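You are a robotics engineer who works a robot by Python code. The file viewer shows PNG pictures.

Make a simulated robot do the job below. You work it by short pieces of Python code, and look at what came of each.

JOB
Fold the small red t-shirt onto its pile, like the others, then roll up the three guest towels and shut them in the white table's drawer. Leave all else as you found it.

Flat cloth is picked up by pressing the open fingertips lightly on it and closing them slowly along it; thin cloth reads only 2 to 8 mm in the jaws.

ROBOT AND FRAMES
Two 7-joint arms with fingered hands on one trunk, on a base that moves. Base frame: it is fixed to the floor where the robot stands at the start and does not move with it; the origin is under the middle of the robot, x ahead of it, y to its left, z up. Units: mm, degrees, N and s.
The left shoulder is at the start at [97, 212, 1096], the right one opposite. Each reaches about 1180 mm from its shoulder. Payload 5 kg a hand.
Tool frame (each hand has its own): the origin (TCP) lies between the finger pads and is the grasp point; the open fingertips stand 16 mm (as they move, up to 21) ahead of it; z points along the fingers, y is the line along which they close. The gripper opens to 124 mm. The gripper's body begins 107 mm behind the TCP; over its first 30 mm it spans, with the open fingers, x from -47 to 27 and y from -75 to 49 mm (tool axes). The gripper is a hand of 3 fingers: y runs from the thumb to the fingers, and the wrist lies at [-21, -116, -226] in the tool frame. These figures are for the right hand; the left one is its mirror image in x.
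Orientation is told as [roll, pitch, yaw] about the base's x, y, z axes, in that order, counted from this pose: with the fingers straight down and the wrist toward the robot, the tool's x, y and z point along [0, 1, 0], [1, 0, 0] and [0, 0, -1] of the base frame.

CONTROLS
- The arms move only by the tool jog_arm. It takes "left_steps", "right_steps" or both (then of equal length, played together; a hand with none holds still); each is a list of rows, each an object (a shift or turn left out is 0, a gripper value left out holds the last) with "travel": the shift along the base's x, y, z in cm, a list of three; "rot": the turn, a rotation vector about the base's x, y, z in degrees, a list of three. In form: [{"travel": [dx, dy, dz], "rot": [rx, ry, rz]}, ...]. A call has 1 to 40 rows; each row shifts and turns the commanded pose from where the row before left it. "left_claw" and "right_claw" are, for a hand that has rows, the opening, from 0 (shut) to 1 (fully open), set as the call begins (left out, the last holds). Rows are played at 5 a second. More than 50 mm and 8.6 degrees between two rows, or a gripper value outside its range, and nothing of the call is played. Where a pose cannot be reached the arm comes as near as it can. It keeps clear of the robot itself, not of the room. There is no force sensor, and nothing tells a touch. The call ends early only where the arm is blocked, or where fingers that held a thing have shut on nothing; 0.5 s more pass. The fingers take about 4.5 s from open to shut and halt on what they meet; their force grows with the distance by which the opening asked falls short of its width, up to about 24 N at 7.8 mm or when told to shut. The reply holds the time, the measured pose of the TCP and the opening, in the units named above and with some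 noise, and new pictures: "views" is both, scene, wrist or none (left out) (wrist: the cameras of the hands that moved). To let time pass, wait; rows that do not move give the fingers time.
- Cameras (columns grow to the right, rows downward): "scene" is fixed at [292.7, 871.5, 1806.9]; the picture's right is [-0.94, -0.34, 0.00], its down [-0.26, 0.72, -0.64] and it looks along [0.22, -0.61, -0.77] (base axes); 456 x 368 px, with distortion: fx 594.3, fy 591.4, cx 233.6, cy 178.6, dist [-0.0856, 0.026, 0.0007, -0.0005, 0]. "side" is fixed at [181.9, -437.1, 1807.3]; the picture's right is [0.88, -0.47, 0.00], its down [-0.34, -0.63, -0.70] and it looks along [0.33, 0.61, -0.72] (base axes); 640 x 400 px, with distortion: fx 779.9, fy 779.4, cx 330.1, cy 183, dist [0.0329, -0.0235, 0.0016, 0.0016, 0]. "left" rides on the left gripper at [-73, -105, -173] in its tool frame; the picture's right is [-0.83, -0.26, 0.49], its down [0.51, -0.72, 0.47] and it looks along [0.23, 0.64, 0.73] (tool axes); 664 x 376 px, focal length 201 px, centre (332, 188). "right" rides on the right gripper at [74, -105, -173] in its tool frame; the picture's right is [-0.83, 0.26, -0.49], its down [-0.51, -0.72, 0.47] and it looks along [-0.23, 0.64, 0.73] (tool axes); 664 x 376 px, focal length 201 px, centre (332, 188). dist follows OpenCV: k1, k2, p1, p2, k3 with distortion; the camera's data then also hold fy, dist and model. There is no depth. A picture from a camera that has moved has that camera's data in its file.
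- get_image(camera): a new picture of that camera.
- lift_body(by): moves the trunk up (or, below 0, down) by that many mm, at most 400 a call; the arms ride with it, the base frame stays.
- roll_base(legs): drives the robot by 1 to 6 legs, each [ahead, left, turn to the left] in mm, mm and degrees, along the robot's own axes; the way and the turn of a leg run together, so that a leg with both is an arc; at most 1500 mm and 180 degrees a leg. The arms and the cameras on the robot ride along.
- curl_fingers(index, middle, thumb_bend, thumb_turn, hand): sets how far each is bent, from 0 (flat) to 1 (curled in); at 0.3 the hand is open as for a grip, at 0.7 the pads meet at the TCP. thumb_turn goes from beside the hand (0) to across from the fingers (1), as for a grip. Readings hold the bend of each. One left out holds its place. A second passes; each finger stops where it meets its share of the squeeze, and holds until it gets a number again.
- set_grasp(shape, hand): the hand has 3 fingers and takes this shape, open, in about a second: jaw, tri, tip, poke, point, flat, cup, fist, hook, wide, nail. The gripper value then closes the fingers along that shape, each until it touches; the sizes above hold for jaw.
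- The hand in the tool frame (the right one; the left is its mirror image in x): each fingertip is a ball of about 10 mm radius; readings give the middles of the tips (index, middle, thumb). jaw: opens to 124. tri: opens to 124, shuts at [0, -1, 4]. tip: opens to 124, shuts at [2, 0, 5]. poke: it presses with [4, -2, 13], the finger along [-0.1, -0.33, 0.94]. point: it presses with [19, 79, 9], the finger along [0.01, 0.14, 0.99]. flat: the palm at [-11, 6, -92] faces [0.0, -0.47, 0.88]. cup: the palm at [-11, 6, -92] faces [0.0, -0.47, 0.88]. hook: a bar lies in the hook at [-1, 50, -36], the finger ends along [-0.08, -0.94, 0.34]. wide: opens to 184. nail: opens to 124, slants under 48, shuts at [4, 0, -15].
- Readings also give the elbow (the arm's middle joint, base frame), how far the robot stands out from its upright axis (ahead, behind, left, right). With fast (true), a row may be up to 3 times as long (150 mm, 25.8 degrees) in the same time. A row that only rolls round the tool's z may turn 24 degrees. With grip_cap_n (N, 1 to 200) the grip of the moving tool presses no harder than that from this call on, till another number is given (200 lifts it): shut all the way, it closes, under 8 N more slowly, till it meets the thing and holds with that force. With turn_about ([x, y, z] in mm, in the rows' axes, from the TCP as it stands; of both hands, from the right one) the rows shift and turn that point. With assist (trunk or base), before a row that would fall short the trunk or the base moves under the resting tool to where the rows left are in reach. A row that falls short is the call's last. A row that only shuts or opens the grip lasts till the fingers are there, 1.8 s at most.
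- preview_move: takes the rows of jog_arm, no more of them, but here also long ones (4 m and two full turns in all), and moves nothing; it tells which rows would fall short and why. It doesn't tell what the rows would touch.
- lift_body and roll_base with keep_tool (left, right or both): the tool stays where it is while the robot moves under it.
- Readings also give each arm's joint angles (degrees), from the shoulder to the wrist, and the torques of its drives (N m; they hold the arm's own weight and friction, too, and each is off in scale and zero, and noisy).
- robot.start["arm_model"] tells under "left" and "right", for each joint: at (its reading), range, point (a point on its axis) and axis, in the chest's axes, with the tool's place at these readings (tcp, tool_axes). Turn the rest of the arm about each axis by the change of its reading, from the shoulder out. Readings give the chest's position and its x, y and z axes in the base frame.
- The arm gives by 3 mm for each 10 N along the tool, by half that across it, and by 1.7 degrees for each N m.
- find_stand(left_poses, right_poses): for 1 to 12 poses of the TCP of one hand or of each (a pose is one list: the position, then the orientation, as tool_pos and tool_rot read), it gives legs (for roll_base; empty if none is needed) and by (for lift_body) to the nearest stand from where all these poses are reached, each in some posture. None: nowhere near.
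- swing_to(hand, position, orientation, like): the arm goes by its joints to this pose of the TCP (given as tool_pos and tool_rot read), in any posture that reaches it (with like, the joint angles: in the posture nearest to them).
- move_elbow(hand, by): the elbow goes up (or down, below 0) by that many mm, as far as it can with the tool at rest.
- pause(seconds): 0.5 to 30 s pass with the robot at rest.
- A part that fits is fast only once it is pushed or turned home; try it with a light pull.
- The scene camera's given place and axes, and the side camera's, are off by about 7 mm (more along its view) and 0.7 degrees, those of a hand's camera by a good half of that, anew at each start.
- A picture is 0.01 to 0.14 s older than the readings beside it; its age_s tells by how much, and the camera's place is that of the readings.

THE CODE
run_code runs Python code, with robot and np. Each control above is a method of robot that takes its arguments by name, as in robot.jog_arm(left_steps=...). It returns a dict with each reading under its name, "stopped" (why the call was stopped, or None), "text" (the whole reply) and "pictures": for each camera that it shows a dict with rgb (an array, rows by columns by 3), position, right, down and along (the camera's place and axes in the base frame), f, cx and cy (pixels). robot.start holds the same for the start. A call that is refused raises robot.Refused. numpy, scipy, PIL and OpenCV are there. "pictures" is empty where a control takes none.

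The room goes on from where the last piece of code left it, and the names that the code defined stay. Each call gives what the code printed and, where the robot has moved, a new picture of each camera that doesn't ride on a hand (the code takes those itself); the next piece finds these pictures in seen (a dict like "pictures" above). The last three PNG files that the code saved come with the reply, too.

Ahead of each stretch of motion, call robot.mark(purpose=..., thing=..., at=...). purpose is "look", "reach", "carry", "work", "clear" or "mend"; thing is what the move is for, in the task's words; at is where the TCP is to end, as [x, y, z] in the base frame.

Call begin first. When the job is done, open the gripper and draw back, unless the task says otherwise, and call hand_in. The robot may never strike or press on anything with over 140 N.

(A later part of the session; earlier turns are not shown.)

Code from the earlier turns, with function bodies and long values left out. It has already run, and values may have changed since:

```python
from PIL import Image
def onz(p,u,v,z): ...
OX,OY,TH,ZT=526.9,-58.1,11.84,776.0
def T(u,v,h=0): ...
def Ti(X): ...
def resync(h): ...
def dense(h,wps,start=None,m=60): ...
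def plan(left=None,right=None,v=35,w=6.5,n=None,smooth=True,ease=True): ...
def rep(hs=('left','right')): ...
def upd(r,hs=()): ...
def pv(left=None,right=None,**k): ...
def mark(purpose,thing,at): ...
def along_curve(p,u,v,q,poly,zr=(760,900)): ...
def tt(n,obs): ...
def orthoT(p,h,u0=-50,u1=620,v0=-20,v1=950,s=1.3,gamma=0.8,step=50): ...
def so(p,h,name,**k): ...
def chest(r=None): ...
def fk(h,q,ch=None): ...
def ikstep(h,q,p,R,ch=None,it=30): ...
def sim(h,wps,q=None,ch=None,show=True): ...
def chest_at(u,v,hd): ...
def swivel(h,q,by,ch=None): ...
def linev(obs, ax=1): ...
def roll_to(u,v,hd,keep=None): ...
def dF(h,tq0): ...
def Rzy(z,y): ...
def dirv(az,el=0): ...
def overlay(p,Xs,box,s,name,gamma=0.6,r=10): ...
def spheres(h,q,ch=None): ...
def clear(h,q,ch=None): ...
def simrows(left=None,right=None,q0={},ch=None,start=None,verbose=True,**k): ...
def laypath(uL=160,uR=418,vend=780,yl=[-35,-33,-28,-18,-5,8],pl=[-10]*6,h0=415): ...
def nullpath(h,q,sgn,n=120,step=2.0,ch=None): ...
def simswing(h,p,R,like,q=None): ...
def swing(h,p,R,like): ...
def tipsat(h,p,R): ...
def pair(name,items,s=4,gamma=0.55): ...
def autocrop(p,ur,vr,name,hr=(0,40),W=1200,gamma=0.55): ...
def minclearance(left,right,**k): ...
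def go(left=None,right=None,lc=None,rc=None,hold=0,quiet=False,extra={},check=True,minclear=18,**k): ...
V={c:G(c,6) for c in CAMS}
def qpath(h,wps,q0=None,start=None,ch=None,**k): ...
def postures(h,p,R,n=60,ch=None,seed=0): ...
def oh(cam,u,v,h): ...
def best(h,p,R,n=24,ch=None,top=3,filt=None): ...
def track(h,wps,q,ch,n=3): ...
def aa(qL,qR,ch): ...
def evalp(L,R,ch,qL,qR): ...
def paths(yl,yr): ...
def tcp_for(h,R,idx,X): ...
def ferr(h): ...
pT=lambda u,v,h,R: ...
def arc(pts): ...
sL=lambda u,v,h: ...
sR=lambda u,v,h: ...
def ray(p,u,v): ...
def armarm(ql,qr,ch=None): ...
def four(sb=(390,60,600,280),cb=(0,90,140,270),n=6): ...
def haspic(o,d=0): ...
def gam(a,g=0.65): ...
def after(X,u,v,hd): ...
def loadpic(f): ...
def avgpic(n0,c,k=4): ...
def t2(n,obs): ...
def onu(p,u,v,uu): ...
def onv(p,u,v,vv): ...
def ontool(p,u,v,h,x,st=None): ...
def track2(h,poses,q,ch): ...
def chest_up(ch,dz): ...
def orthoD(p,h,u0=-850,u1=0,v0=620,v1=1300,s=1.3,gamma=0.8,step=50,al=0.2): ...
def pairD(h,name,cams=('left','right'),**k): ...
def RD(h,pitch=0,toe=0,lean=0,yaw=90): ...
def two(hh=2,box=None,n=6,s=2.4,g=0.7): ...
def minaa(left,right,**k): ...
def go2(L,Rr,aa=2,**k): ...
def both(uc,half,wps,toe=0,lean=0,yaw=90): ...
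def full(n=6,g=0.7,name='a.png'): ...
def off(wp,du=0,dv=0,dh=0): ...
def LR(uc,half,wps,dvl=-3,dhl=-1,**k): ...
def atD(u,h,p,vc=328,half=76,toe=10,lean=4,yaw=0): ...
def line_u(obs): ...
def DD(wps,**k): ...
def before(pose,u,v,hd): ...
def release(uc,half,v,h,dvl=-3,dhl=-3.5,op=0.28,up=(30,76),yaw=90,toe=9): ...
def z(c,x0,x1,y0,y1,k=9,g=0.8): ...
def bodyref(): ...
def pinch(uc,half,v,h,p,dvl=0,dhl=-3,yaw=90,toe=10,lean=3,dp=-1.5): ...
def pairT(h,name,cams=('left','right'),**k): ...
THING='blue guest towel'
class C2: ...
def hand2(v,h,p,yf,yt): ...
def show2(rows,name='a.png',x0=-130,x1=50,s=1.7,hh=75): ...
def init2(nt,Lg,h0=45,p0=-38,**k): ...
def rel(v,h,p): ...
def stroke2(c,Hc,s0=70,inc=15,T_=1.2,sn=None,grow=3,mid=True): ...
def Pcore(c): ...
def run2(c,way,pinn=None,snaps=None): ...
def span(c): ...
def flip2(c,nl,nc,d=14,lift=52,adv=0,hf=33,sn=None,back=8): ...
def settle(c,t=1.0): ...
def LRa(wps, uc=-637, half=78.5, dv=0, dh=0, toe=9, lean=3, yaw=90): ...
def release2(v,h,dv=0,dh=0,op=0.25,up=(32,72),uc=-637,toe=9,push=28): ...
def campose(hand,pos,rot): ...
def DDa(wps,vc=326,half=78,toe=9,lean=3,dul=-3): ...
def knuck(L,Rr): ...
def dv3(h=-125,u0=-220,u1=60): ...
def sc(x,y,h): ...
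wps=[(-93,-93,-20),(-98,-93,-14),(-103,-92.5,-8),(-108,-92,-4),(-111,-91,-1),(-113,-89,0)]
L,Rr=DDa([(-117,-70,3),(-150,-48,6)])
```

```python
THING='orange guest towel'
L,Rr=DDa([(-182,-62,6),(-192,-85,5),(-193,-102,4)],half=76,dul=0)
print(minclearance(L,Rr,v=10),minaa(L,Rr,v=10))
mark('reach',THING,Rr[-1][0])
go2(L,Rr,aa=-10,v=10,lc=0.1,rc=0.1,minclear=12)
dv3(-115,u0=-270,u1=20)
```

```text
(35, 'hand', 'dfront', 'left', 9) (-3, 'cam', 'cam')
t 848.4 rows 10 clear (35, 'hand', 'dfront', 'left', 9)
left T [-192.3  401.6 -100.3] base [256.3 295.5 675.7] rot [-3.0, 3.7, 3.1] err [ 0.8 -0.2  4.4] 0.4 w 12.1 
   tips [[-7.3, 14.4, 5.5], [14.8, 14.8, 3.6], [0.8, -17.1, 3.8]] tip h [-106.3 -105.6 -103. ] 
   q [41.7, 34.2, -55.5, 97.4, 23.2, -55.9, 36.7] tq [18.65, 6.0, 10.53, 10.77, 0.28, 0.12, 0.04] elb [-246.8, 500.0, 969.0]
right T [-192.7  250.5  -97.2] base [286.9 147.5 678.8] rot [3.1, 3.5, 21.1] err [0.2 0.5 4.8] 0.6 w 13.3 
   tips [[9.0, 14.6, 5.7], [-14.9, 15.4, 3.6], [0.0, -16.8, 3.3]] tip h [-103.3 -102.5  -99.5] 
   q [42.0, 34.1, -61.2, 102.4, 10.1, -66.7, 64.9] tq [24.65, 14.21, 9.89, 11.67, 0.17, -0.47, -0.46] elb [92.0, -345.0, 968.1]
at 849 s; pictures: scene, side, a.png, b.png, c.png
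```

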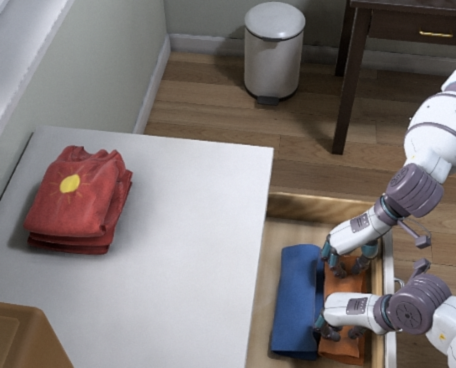

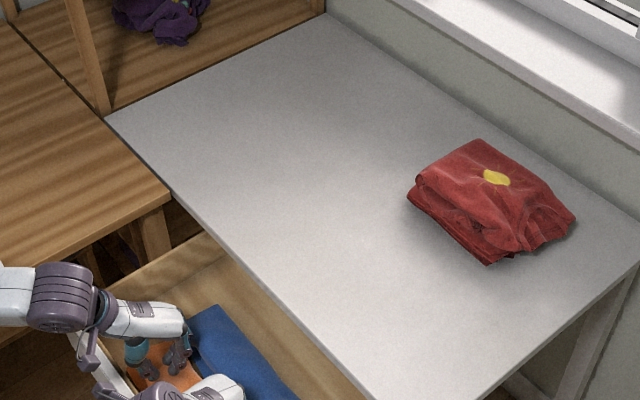

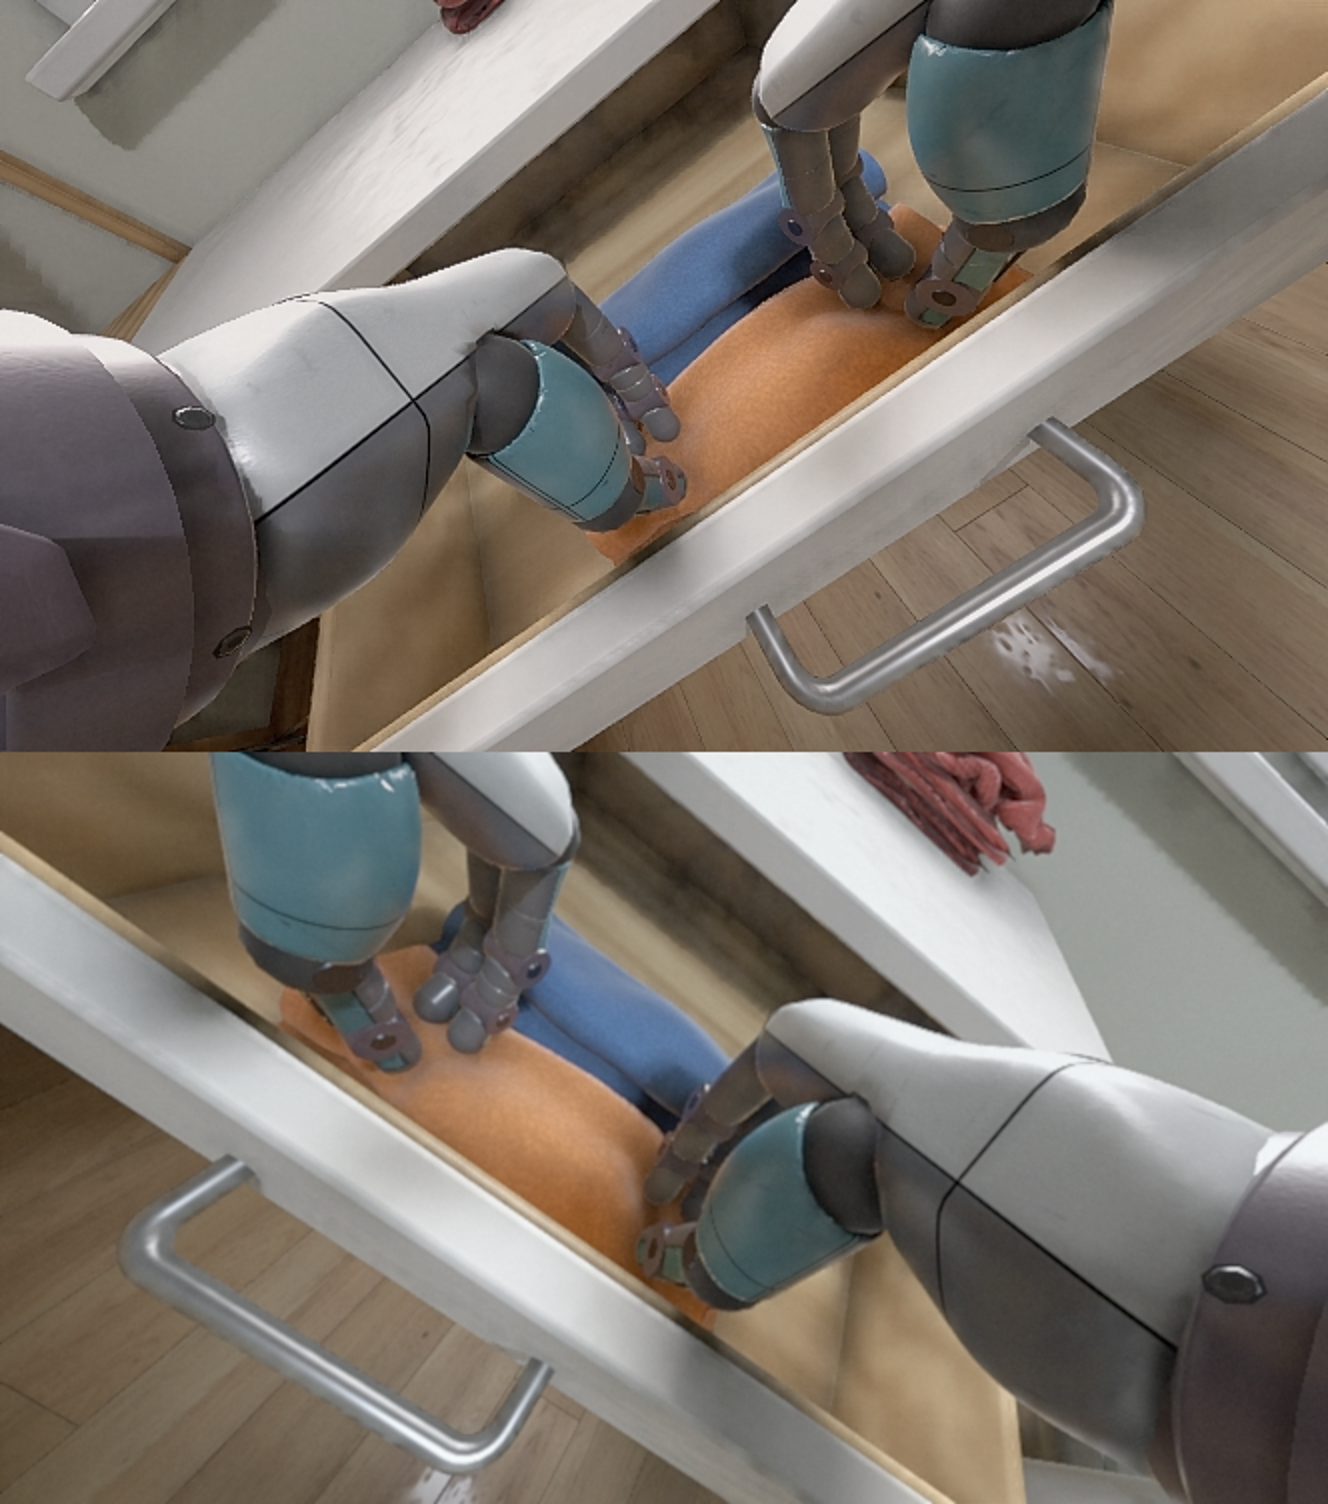

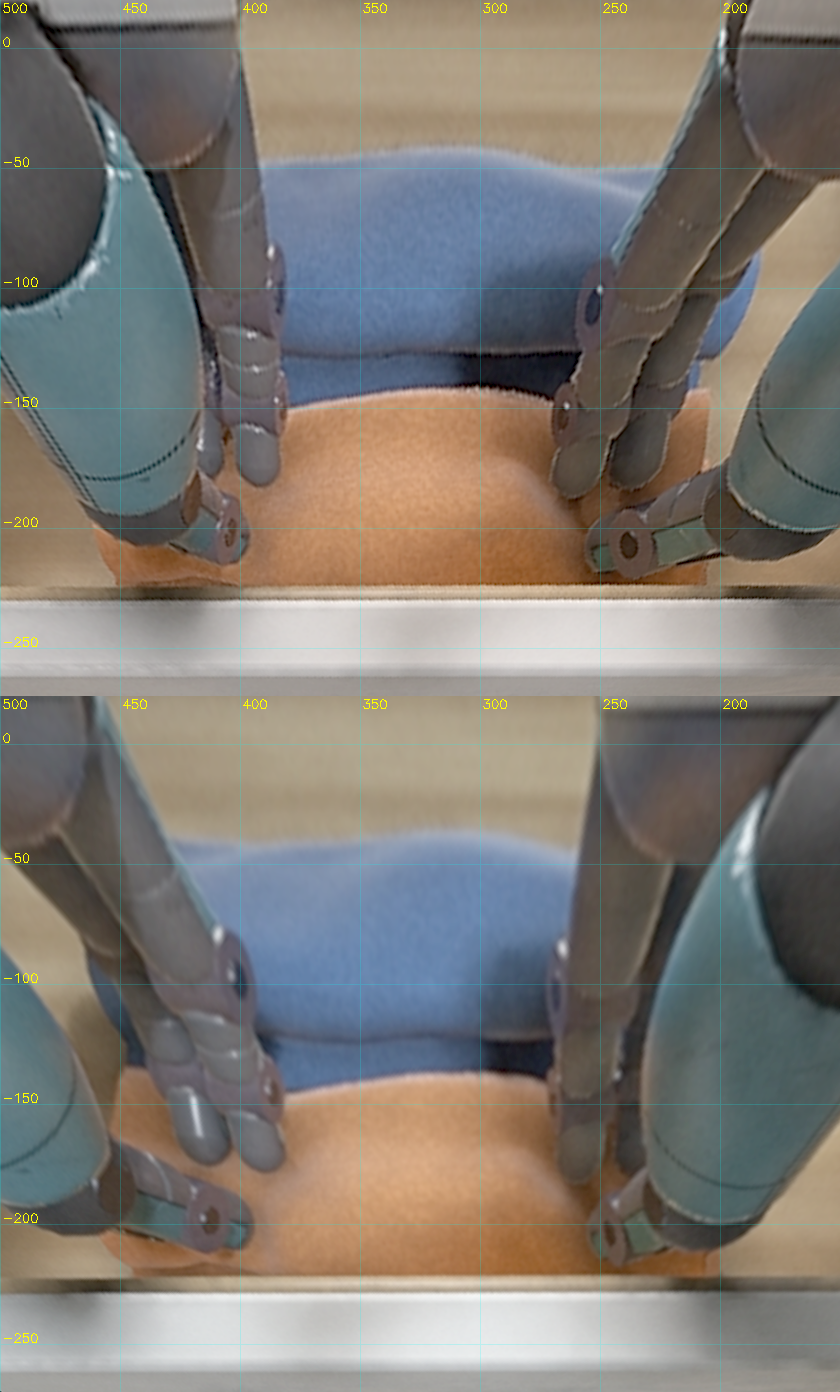

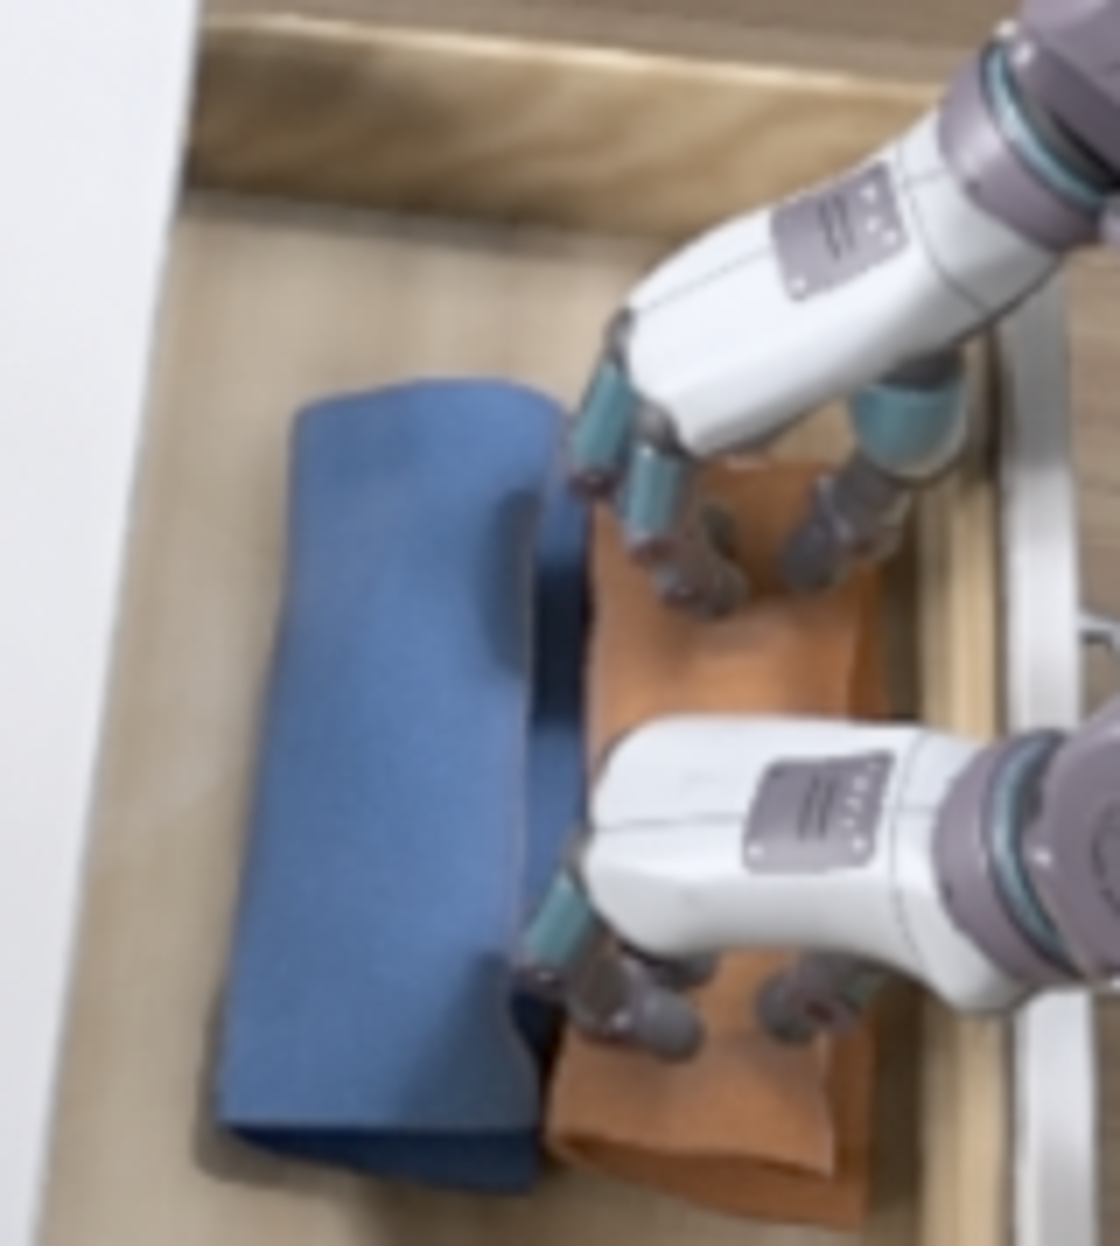

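```python
L,Rr=DDa([(-190,-98.8,3),(-170,-98.7,1.5),(-138,-98.7,0)],half=76,dul=0)
mark('work',THING,Rr[-1][0])
go2(L,Rr,aa=-10,v=7,minclear=12)
dv3(-115,u0=-270,u1=60)
```

```text
t 851.1 rows 10 clear (36, 'hand', 'dfront', 'left', 0)
left T [-138.8  401.1  -98.7] base [308.8 306.  677.3] rot [-2.8, 0.1, 2.6] err [-0.6 -1.   2.7] 0.3 w 12.4 
   tips [[-8.8, 16.1, 5.0], [14.3, 15.9, 4.9], [0.8, -17.1, 3.8]] tip h [-103.3 -104.3 -102.5] 
   q [44.4, 31.1, -54.8, 91.4, 23.0, -51.6, 34.1] tq [24.48, 4.72, 15.18, 13.1, -0.12, 1.08, 0.14] elb [-217.1, 488.2, 967.0]
right T [-139.5  250.3  -95.9] base [339.  158.2 680.1] rot [3.0, -0.2, 21.0] err [-1.5 -0.1  2.8] 0.3 w 13.3 
   tips [[7.8, 16.1, 4.7], [-15.7, 15.8, 5.0], [0.0, -16.8, 3.3]] tip h [-100.1 -101.7  -99.3] 
   q [44.6, 32.9, -60.5, 97.3, 8.9, -62.4, 63.9] tq [36.98, 11.53, 14.69, 13.54, -0.42, 0.5, -0.29] elb [105.1, -330.2, 970.9]
at 851 s; pictures: scene, side, a.png, b.png, c.png
```

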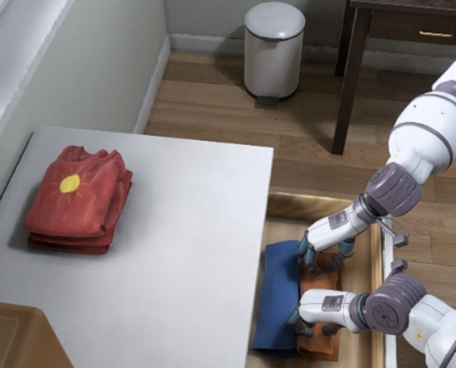

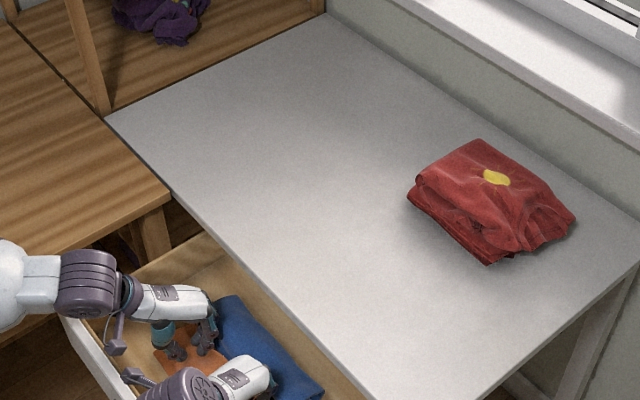

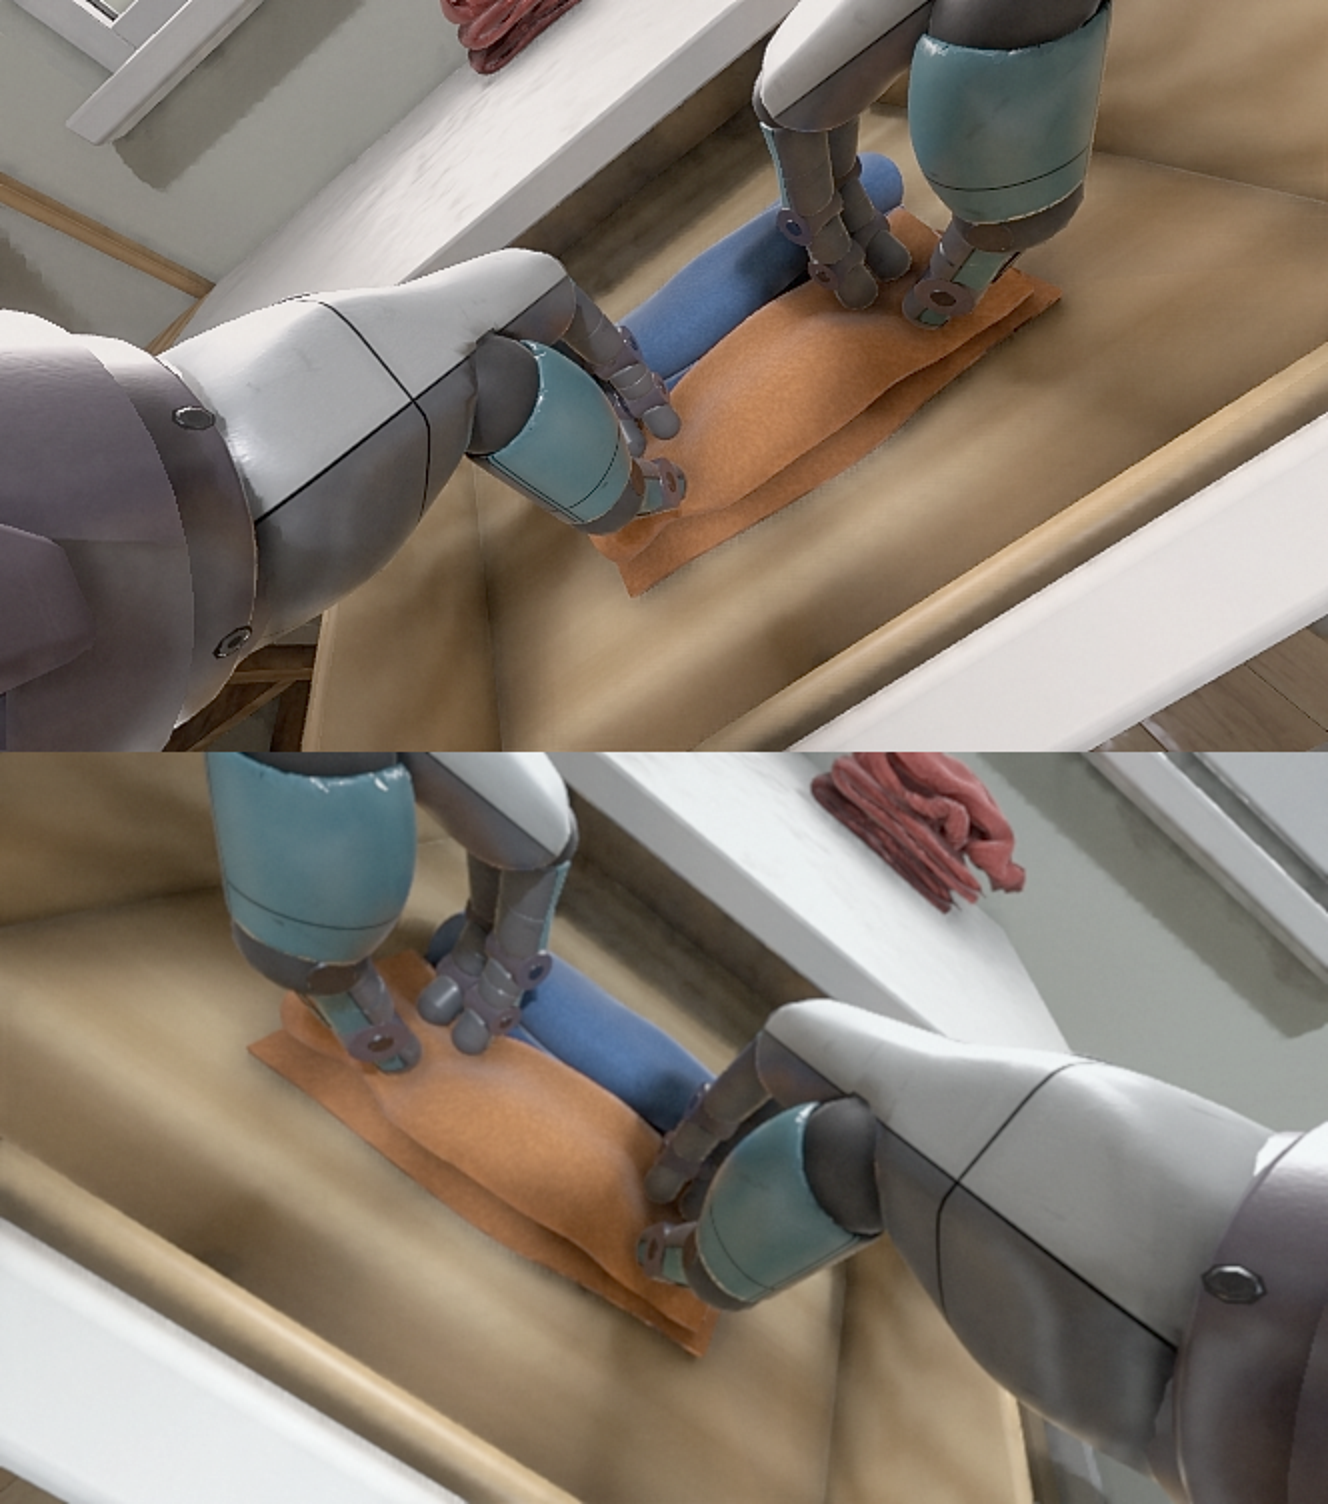

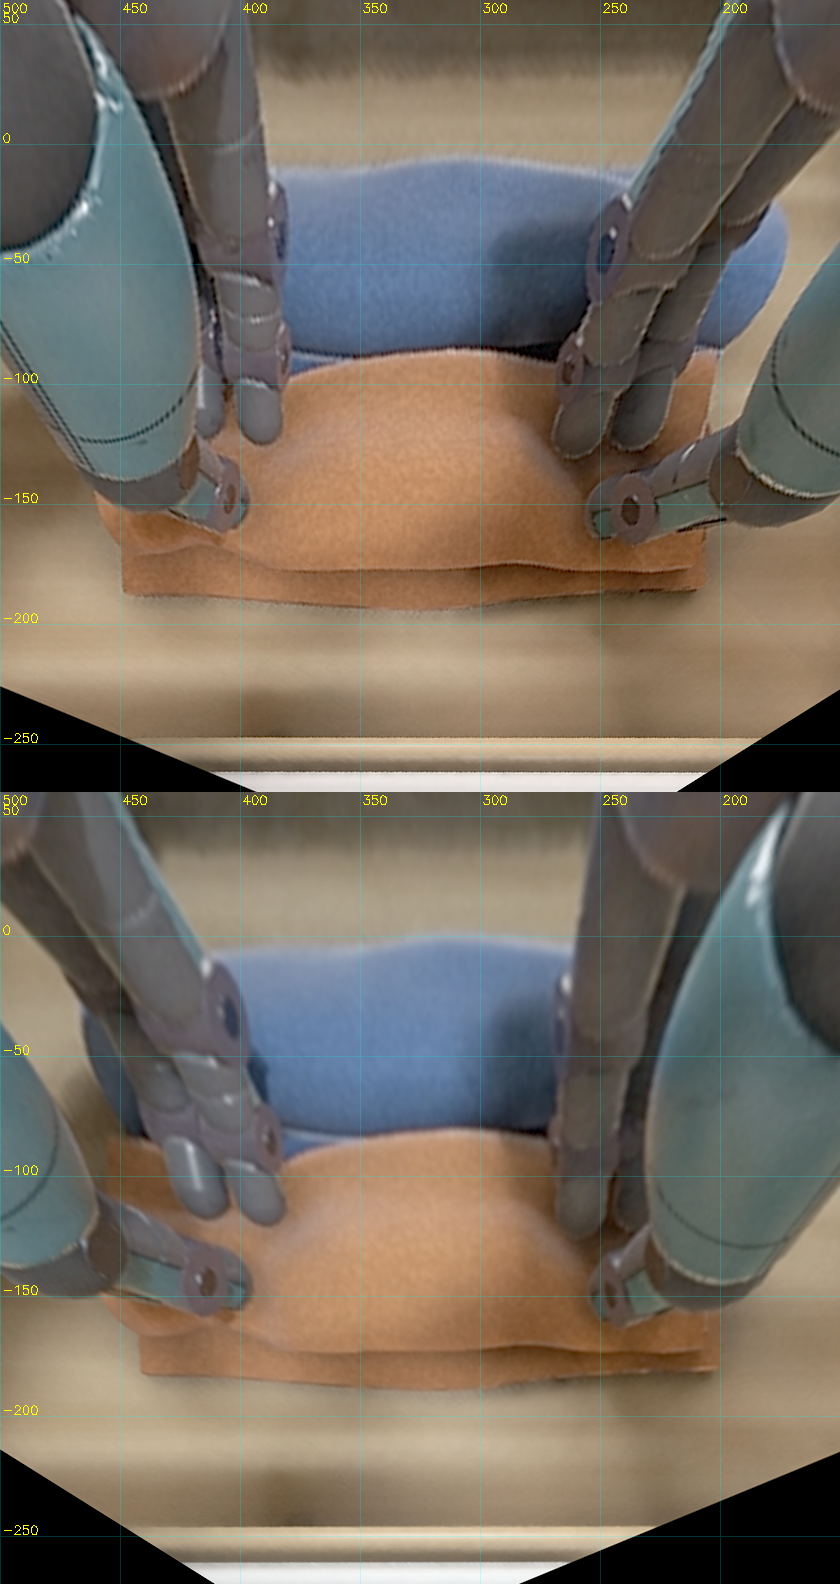

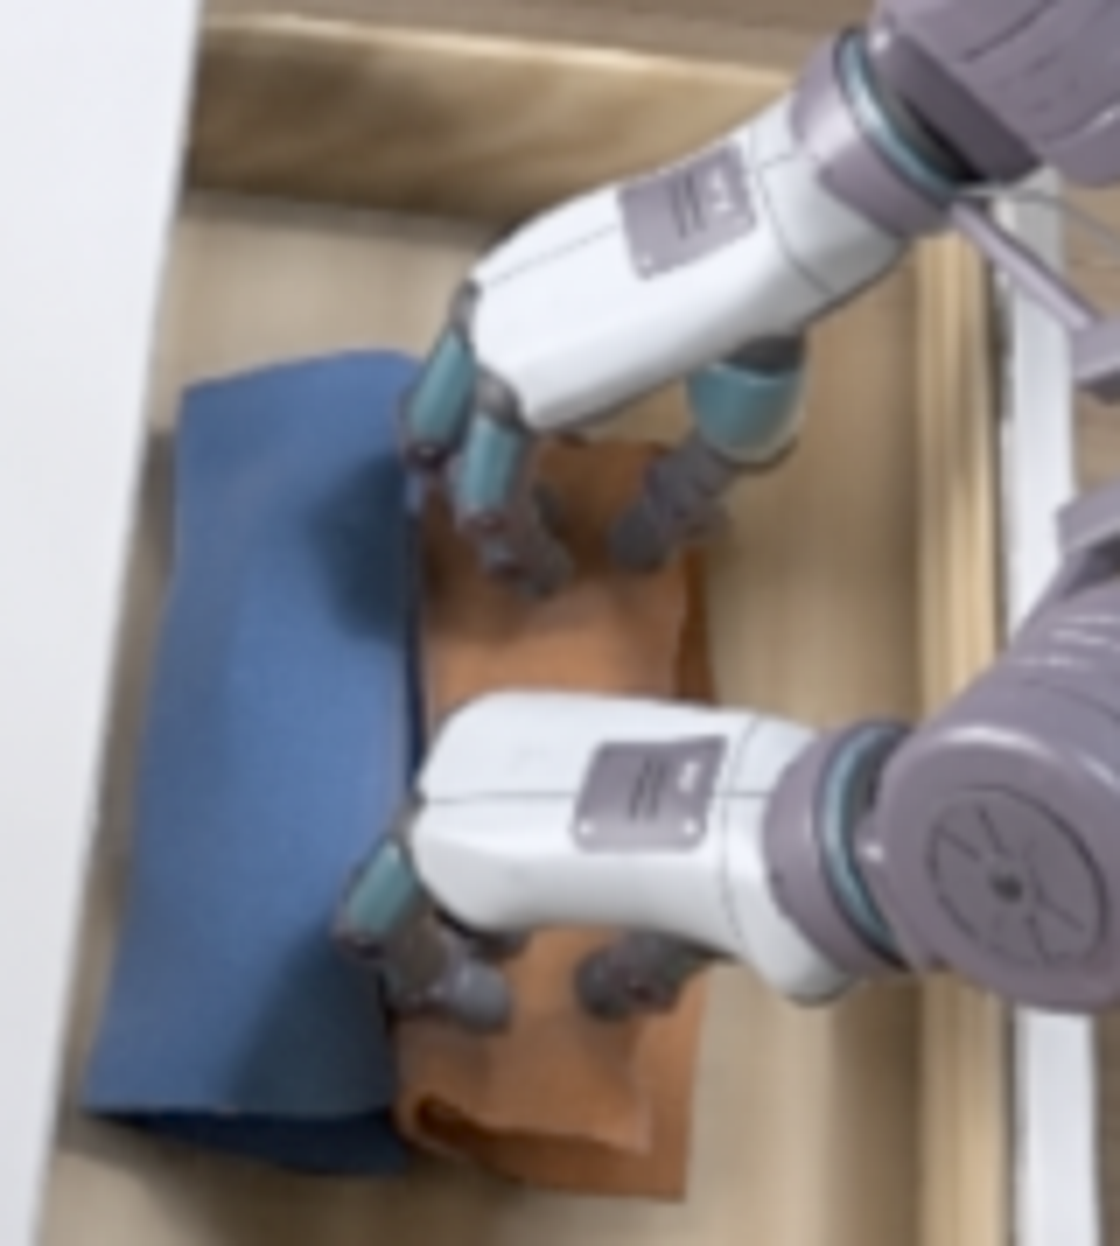

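```python
L,Rr=DDa([(-110,-98.3,-2),(-82,-97.0,-7),(-58,-95.0,-14)],half=76,dul=0)
print(knuck(L,Rr), minclearance(L,Rr,v=9))
mark('work',THING,Rr[-1][0])
go2(L,Rr,aa=-10,v=9,minclear=12)
dv3(-115,u0=-220,u1=140)
```

```text
[('left', (np.float64(23.8), 5, 40)), ('right', (np.float64(23.9), 5, 40))] (17, 'hand', 'table', 'left', 10)
t 854.7 rows 11 clear (17, 'hand', 'table', 'left', 10)
left T [-59.  401.3 -96.4] base [386.8 322.6 679.6] rot [-2.9, -13.6, 2.8] err [-0.9 -0.8  1.3] 0.4 w 13.0 
   tips [[-8.4, 16.4, 4.1], [14.3, 15.9, 4.9], [0.8, -17.4, 4.3]] tip h [ -96.1  -98.1 -104.7] 
   q [44.1, 26.8, -51.6, 82.7, 14.0, -35.9, 35.0] tq [27.23, 3.2, 14.94, 15.03, -0.04, 1.41, 0.14] elb [-199.8, 462.1, 953.8]
right T [-59.3 250.6 -94.9] base [417.4 175.  681.1] rot [2.8, -14.0, 20.7] err [-1.4  0.3  0.1] 0.3 w 12.7 
   tips [[7.8, 16.1, 4.7], [-15.7, 15.8, 5.0], [0.0, -16.8, 3.3]] tip h [ -95.2  -96.7 -102.2] 
   q [44.0, 30.3, -58.3, 89.6, -6.5, -51.2, 69.2] tq [38.7, 10.9, 13.94, 16.49, -0.65, 0.56, -0.24] elb [99.8, -310.9, 962.0]
at 855 s; pictures: scene, side, a.png, b.png, c.png
```

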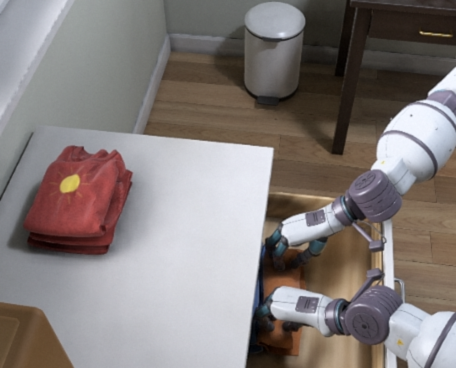

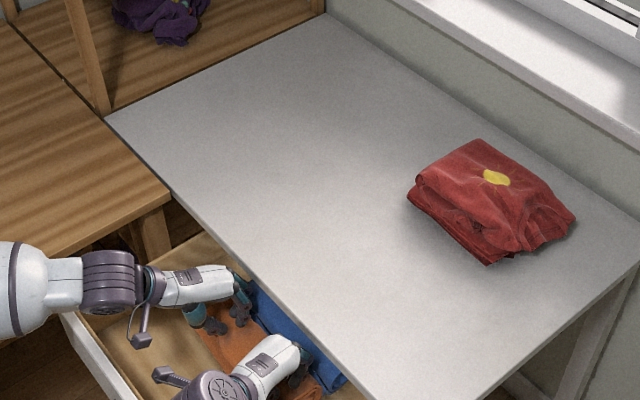

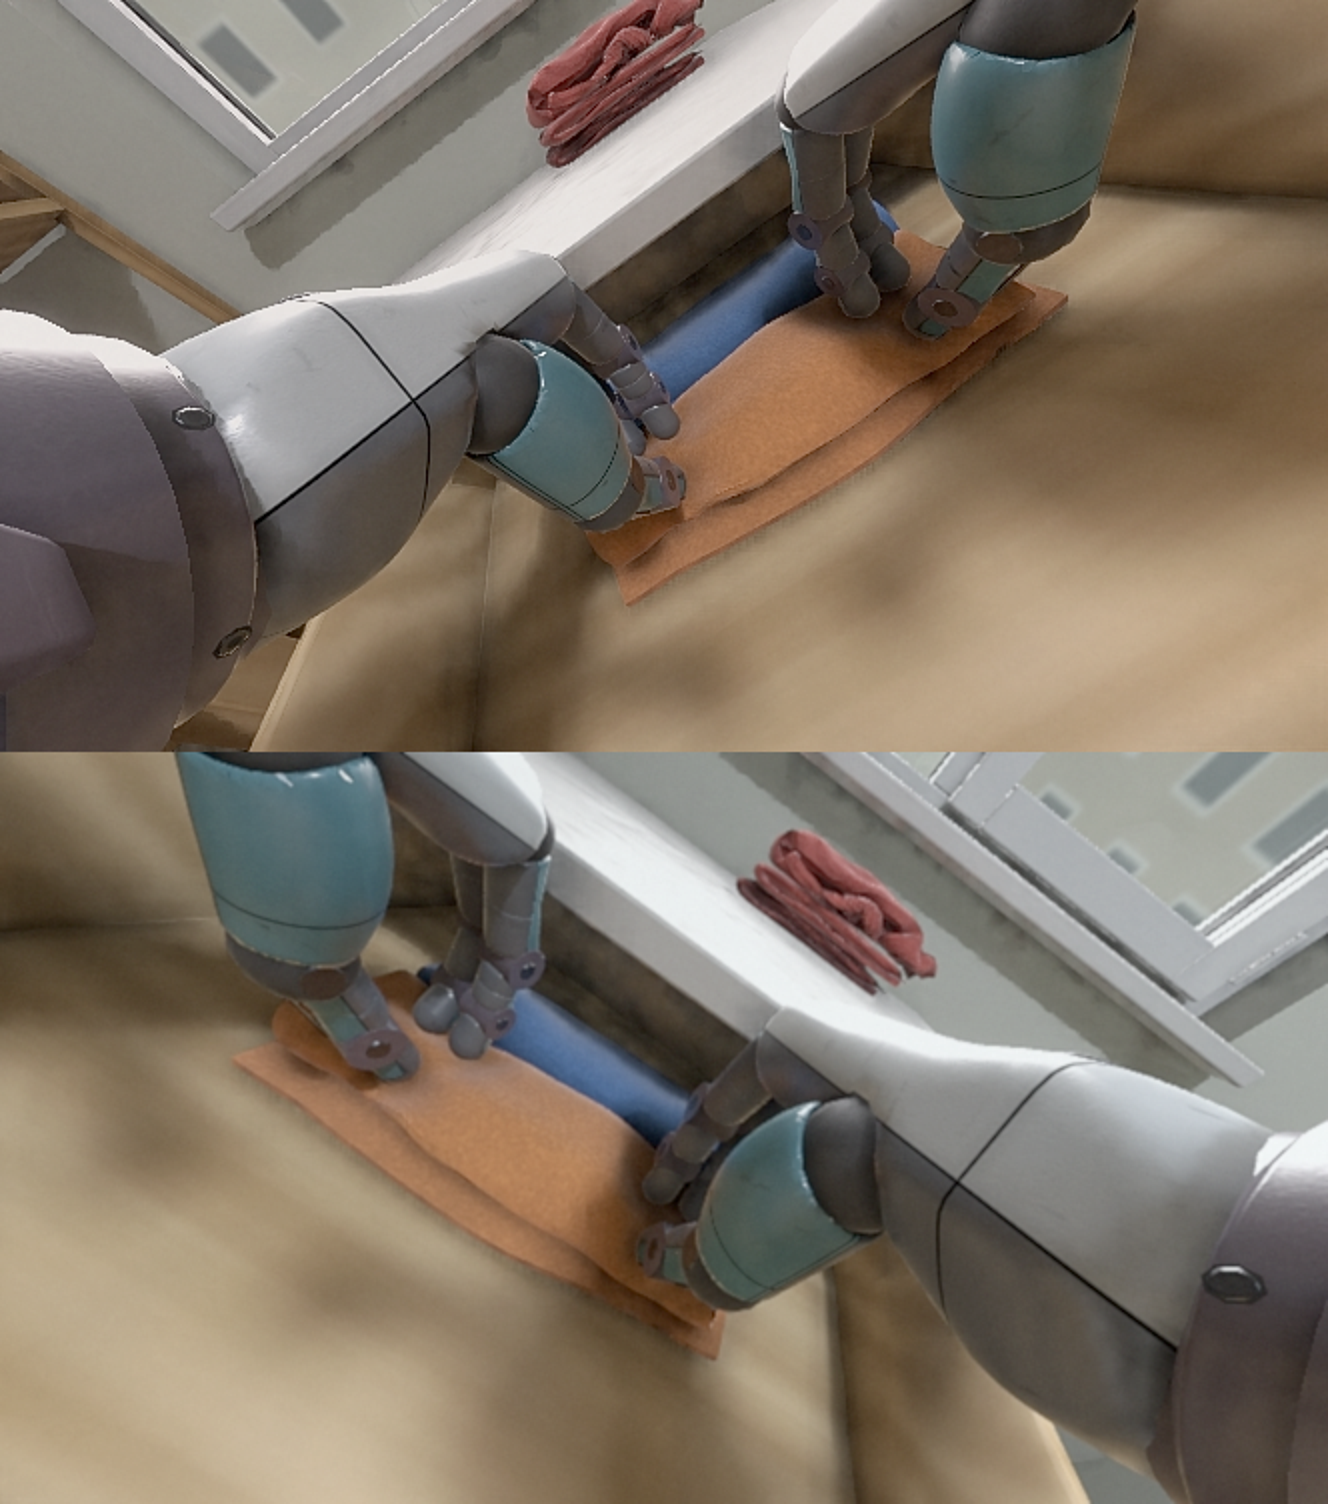

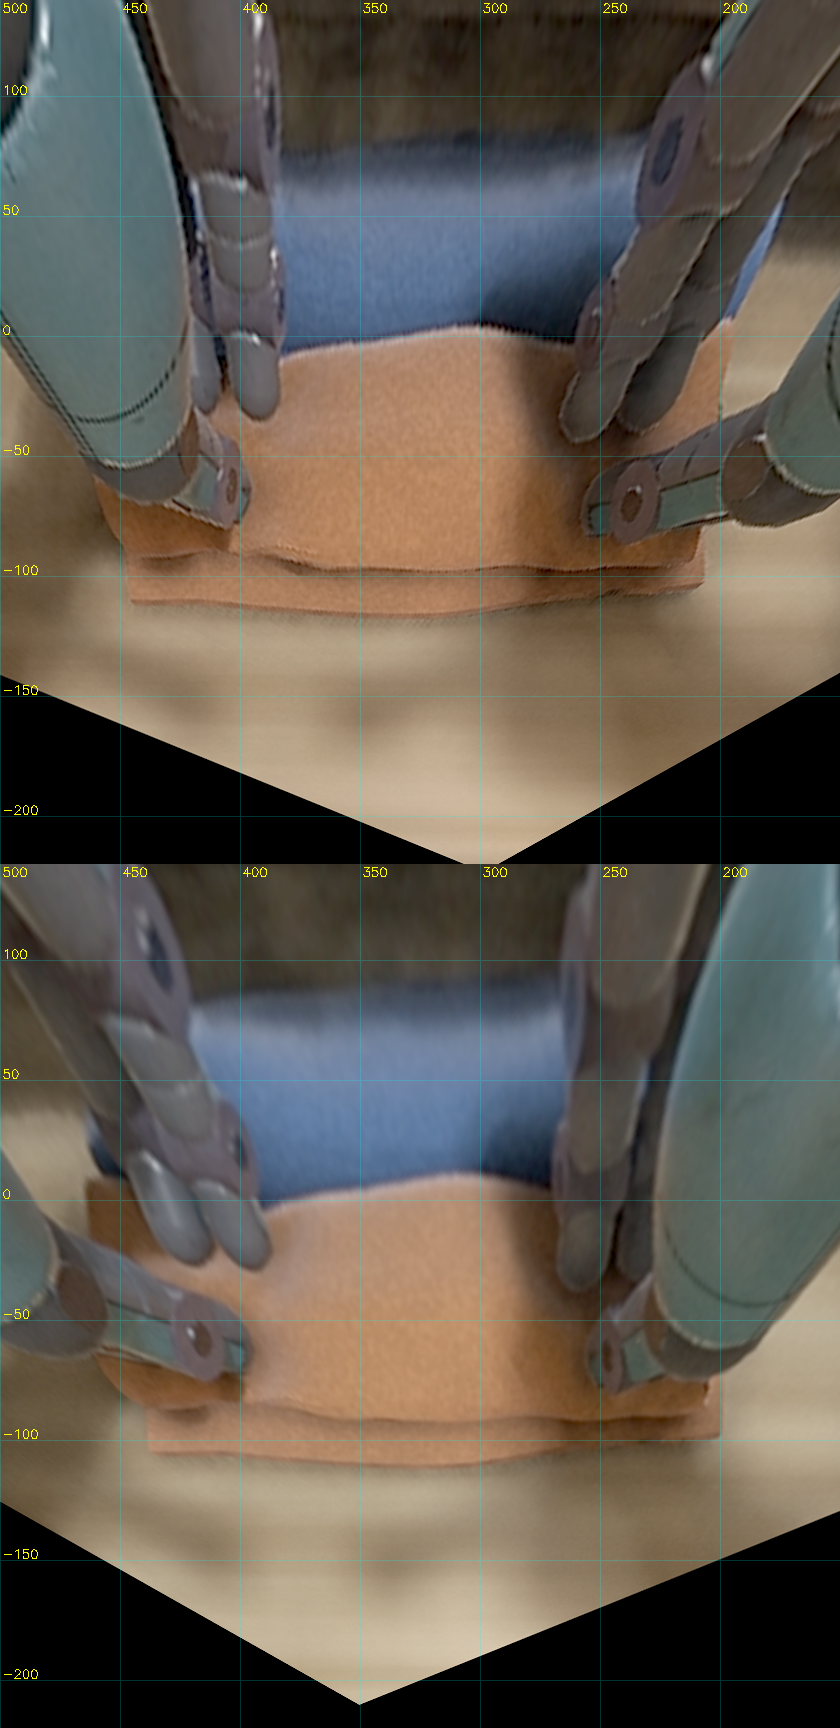

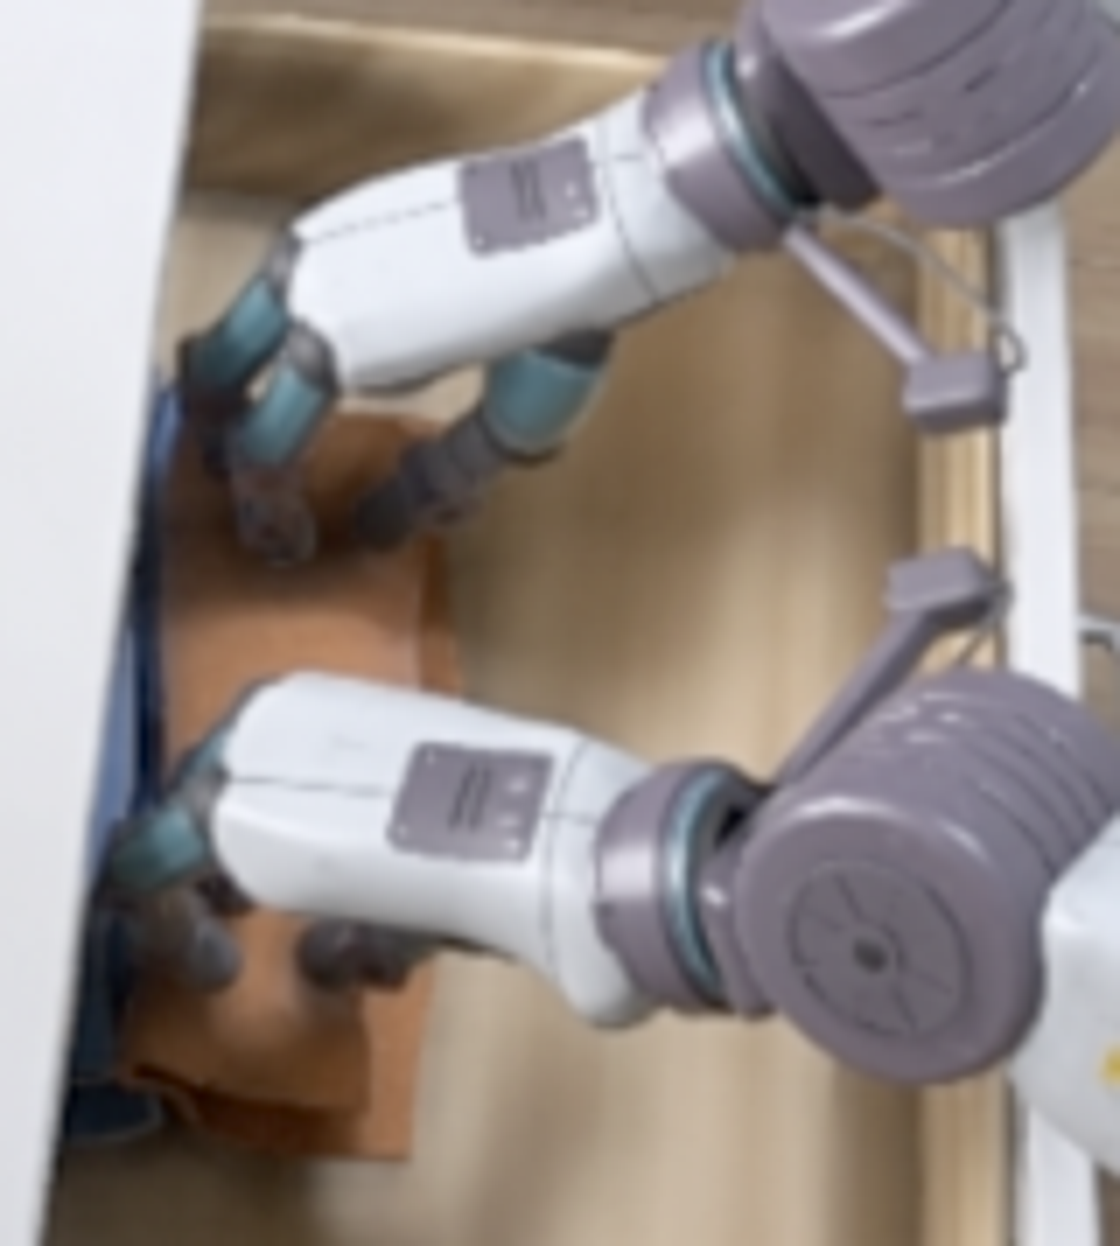

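```python
import os,glob
import json
fs=sorted(glob.glob('pics/*.json'),key=os.path.getmtime);print(len(fs),fs[-5:])
tgt=T(-290,1080,10);cand=[]
for f_ in fs:
    try:
        d=json.load(open(f_))
        if 'dist' in d: continue
        pos=np.array(d['position']);c=tgt-pos;dist=np.linalg.norm(c);a=c@np.array(d['along'])
        if a<=0: continue
        x=d['cx']+d['f']*(c@np.array(d['right']))/a;y=d['cy']+d['f']*(c@np.array(d['down']))/a
        if 40<x<624 and 30<y<346: cand.append((round(dist),f_,round(x),round(y),Ti(pos).round(0).tolist(),round(a)))
    except Exception as e: pass
cand.sort(key=lambda c:c[5]/max(1,c[4][2])*c[0])
seenp=set()
for c in cand:
    k=tuple(np.round(np.array(c[4])/30))
    if k in seenp: continue
    seenp.add(k);print(c)
    if len(seenp)>25: break
```

```text
4010 ['pics/3764_right.json', 'pics/2072_left.json', 'pics/2630_left.json', 'pics/2812_left.json', 'pics/2407_scene.json']
(415, 'pics/2476_right.json', 463, 346, [-610.0, 998.0, 262.0], 290)
(396, 'pics/3874_right.json', 500, 332, [-610.0, 969.0, 214.0], 266)
(432, 'pics/2792_right.json', 472, 325, [-616.0, 962.0, 268.0], 309)
(429, 'pics/3191_right.json', 466, 323, [-612.0, 961.0, 266.0], 311)
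(398, 'pics/1918_right.json', 446, 343, [-603.0, 966.0, 228.0], 288)
(473, 'pics/3885_left.json', 612, 31, [-676.0, 912.0, 224.0], 251)
(405, 'pics/2776_right.json', 511, 332, [-615.0, 933.0, 203.0], 267)
(442, 'pics/2745_right.json', 466, 304, [-613.0, 927.0, 269.0], 331)
(438, 'pics/3924_right.json', 468, 295, [-608.0, 911.0, 261.0], 332)
(421, 'pics/3895_right.json', 471, 324, [-606.0, 905.0, 225.0], 302)
(482, 'pics/3961_left.json', 597, 36, [-673.0, 876.0, 220.0], 265)
(423, 'pics/3968_right.json', 471, 322, [-599.0, 884.0, 222.0], 305)
(420, 'pics/4014_right.json', 500, 286, [-608.0, 900.0, 218.0], 302)
(506, 'pics/3279_left.json', 585, 67, [-677.0, 848.0, 239.0], 295)
(459, 'pics/4002_right.json', 467, 271, [-607.0, 867.0, 264.0], 360)
(418, 'pics/3004_right.json', 500, 305, [-607.0, 879.0, 194.0], 293)
(451, 'pics/3289_right.json', 454, 314, [-600.0, 848.0, 241.0], 340)
(450, 'pics/3685_right.json', 479, 269, [-606.0, 862.0, 244.0], 345)
(473, 'pics/3317_right.json', 466, 263, [-608.0, 852.0, 276.0], 376)
(491, 'pics/3373_right.json', 457, 260, [-608.0, 827.0, 286.0], 398)
(484, 'pics/3214_left.json', 619, 58, [-685.0, 860.0, 184.0], 260)
(455, 'pics/4065_right.json', 503, 247, [-612.0, 837.0, 221.0], 338)
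(553, 'pics/2830_left.json', 519, 44, [-653.0, 763.0, 282.0], 358)
(501, 'pics/2101_left.json', 592, 43, [-677.0, 822.0, 197.0], 280)
(756, 'pics/1822_left.json', 555, 134, [-754.0, 782.0, 528.0], 498)
(491, 'pics/4053_right.json', 468, 245, [-609.0, 811.0, 269.0], 396)
at 855 s; pictures: none, as the robot has not moved
```

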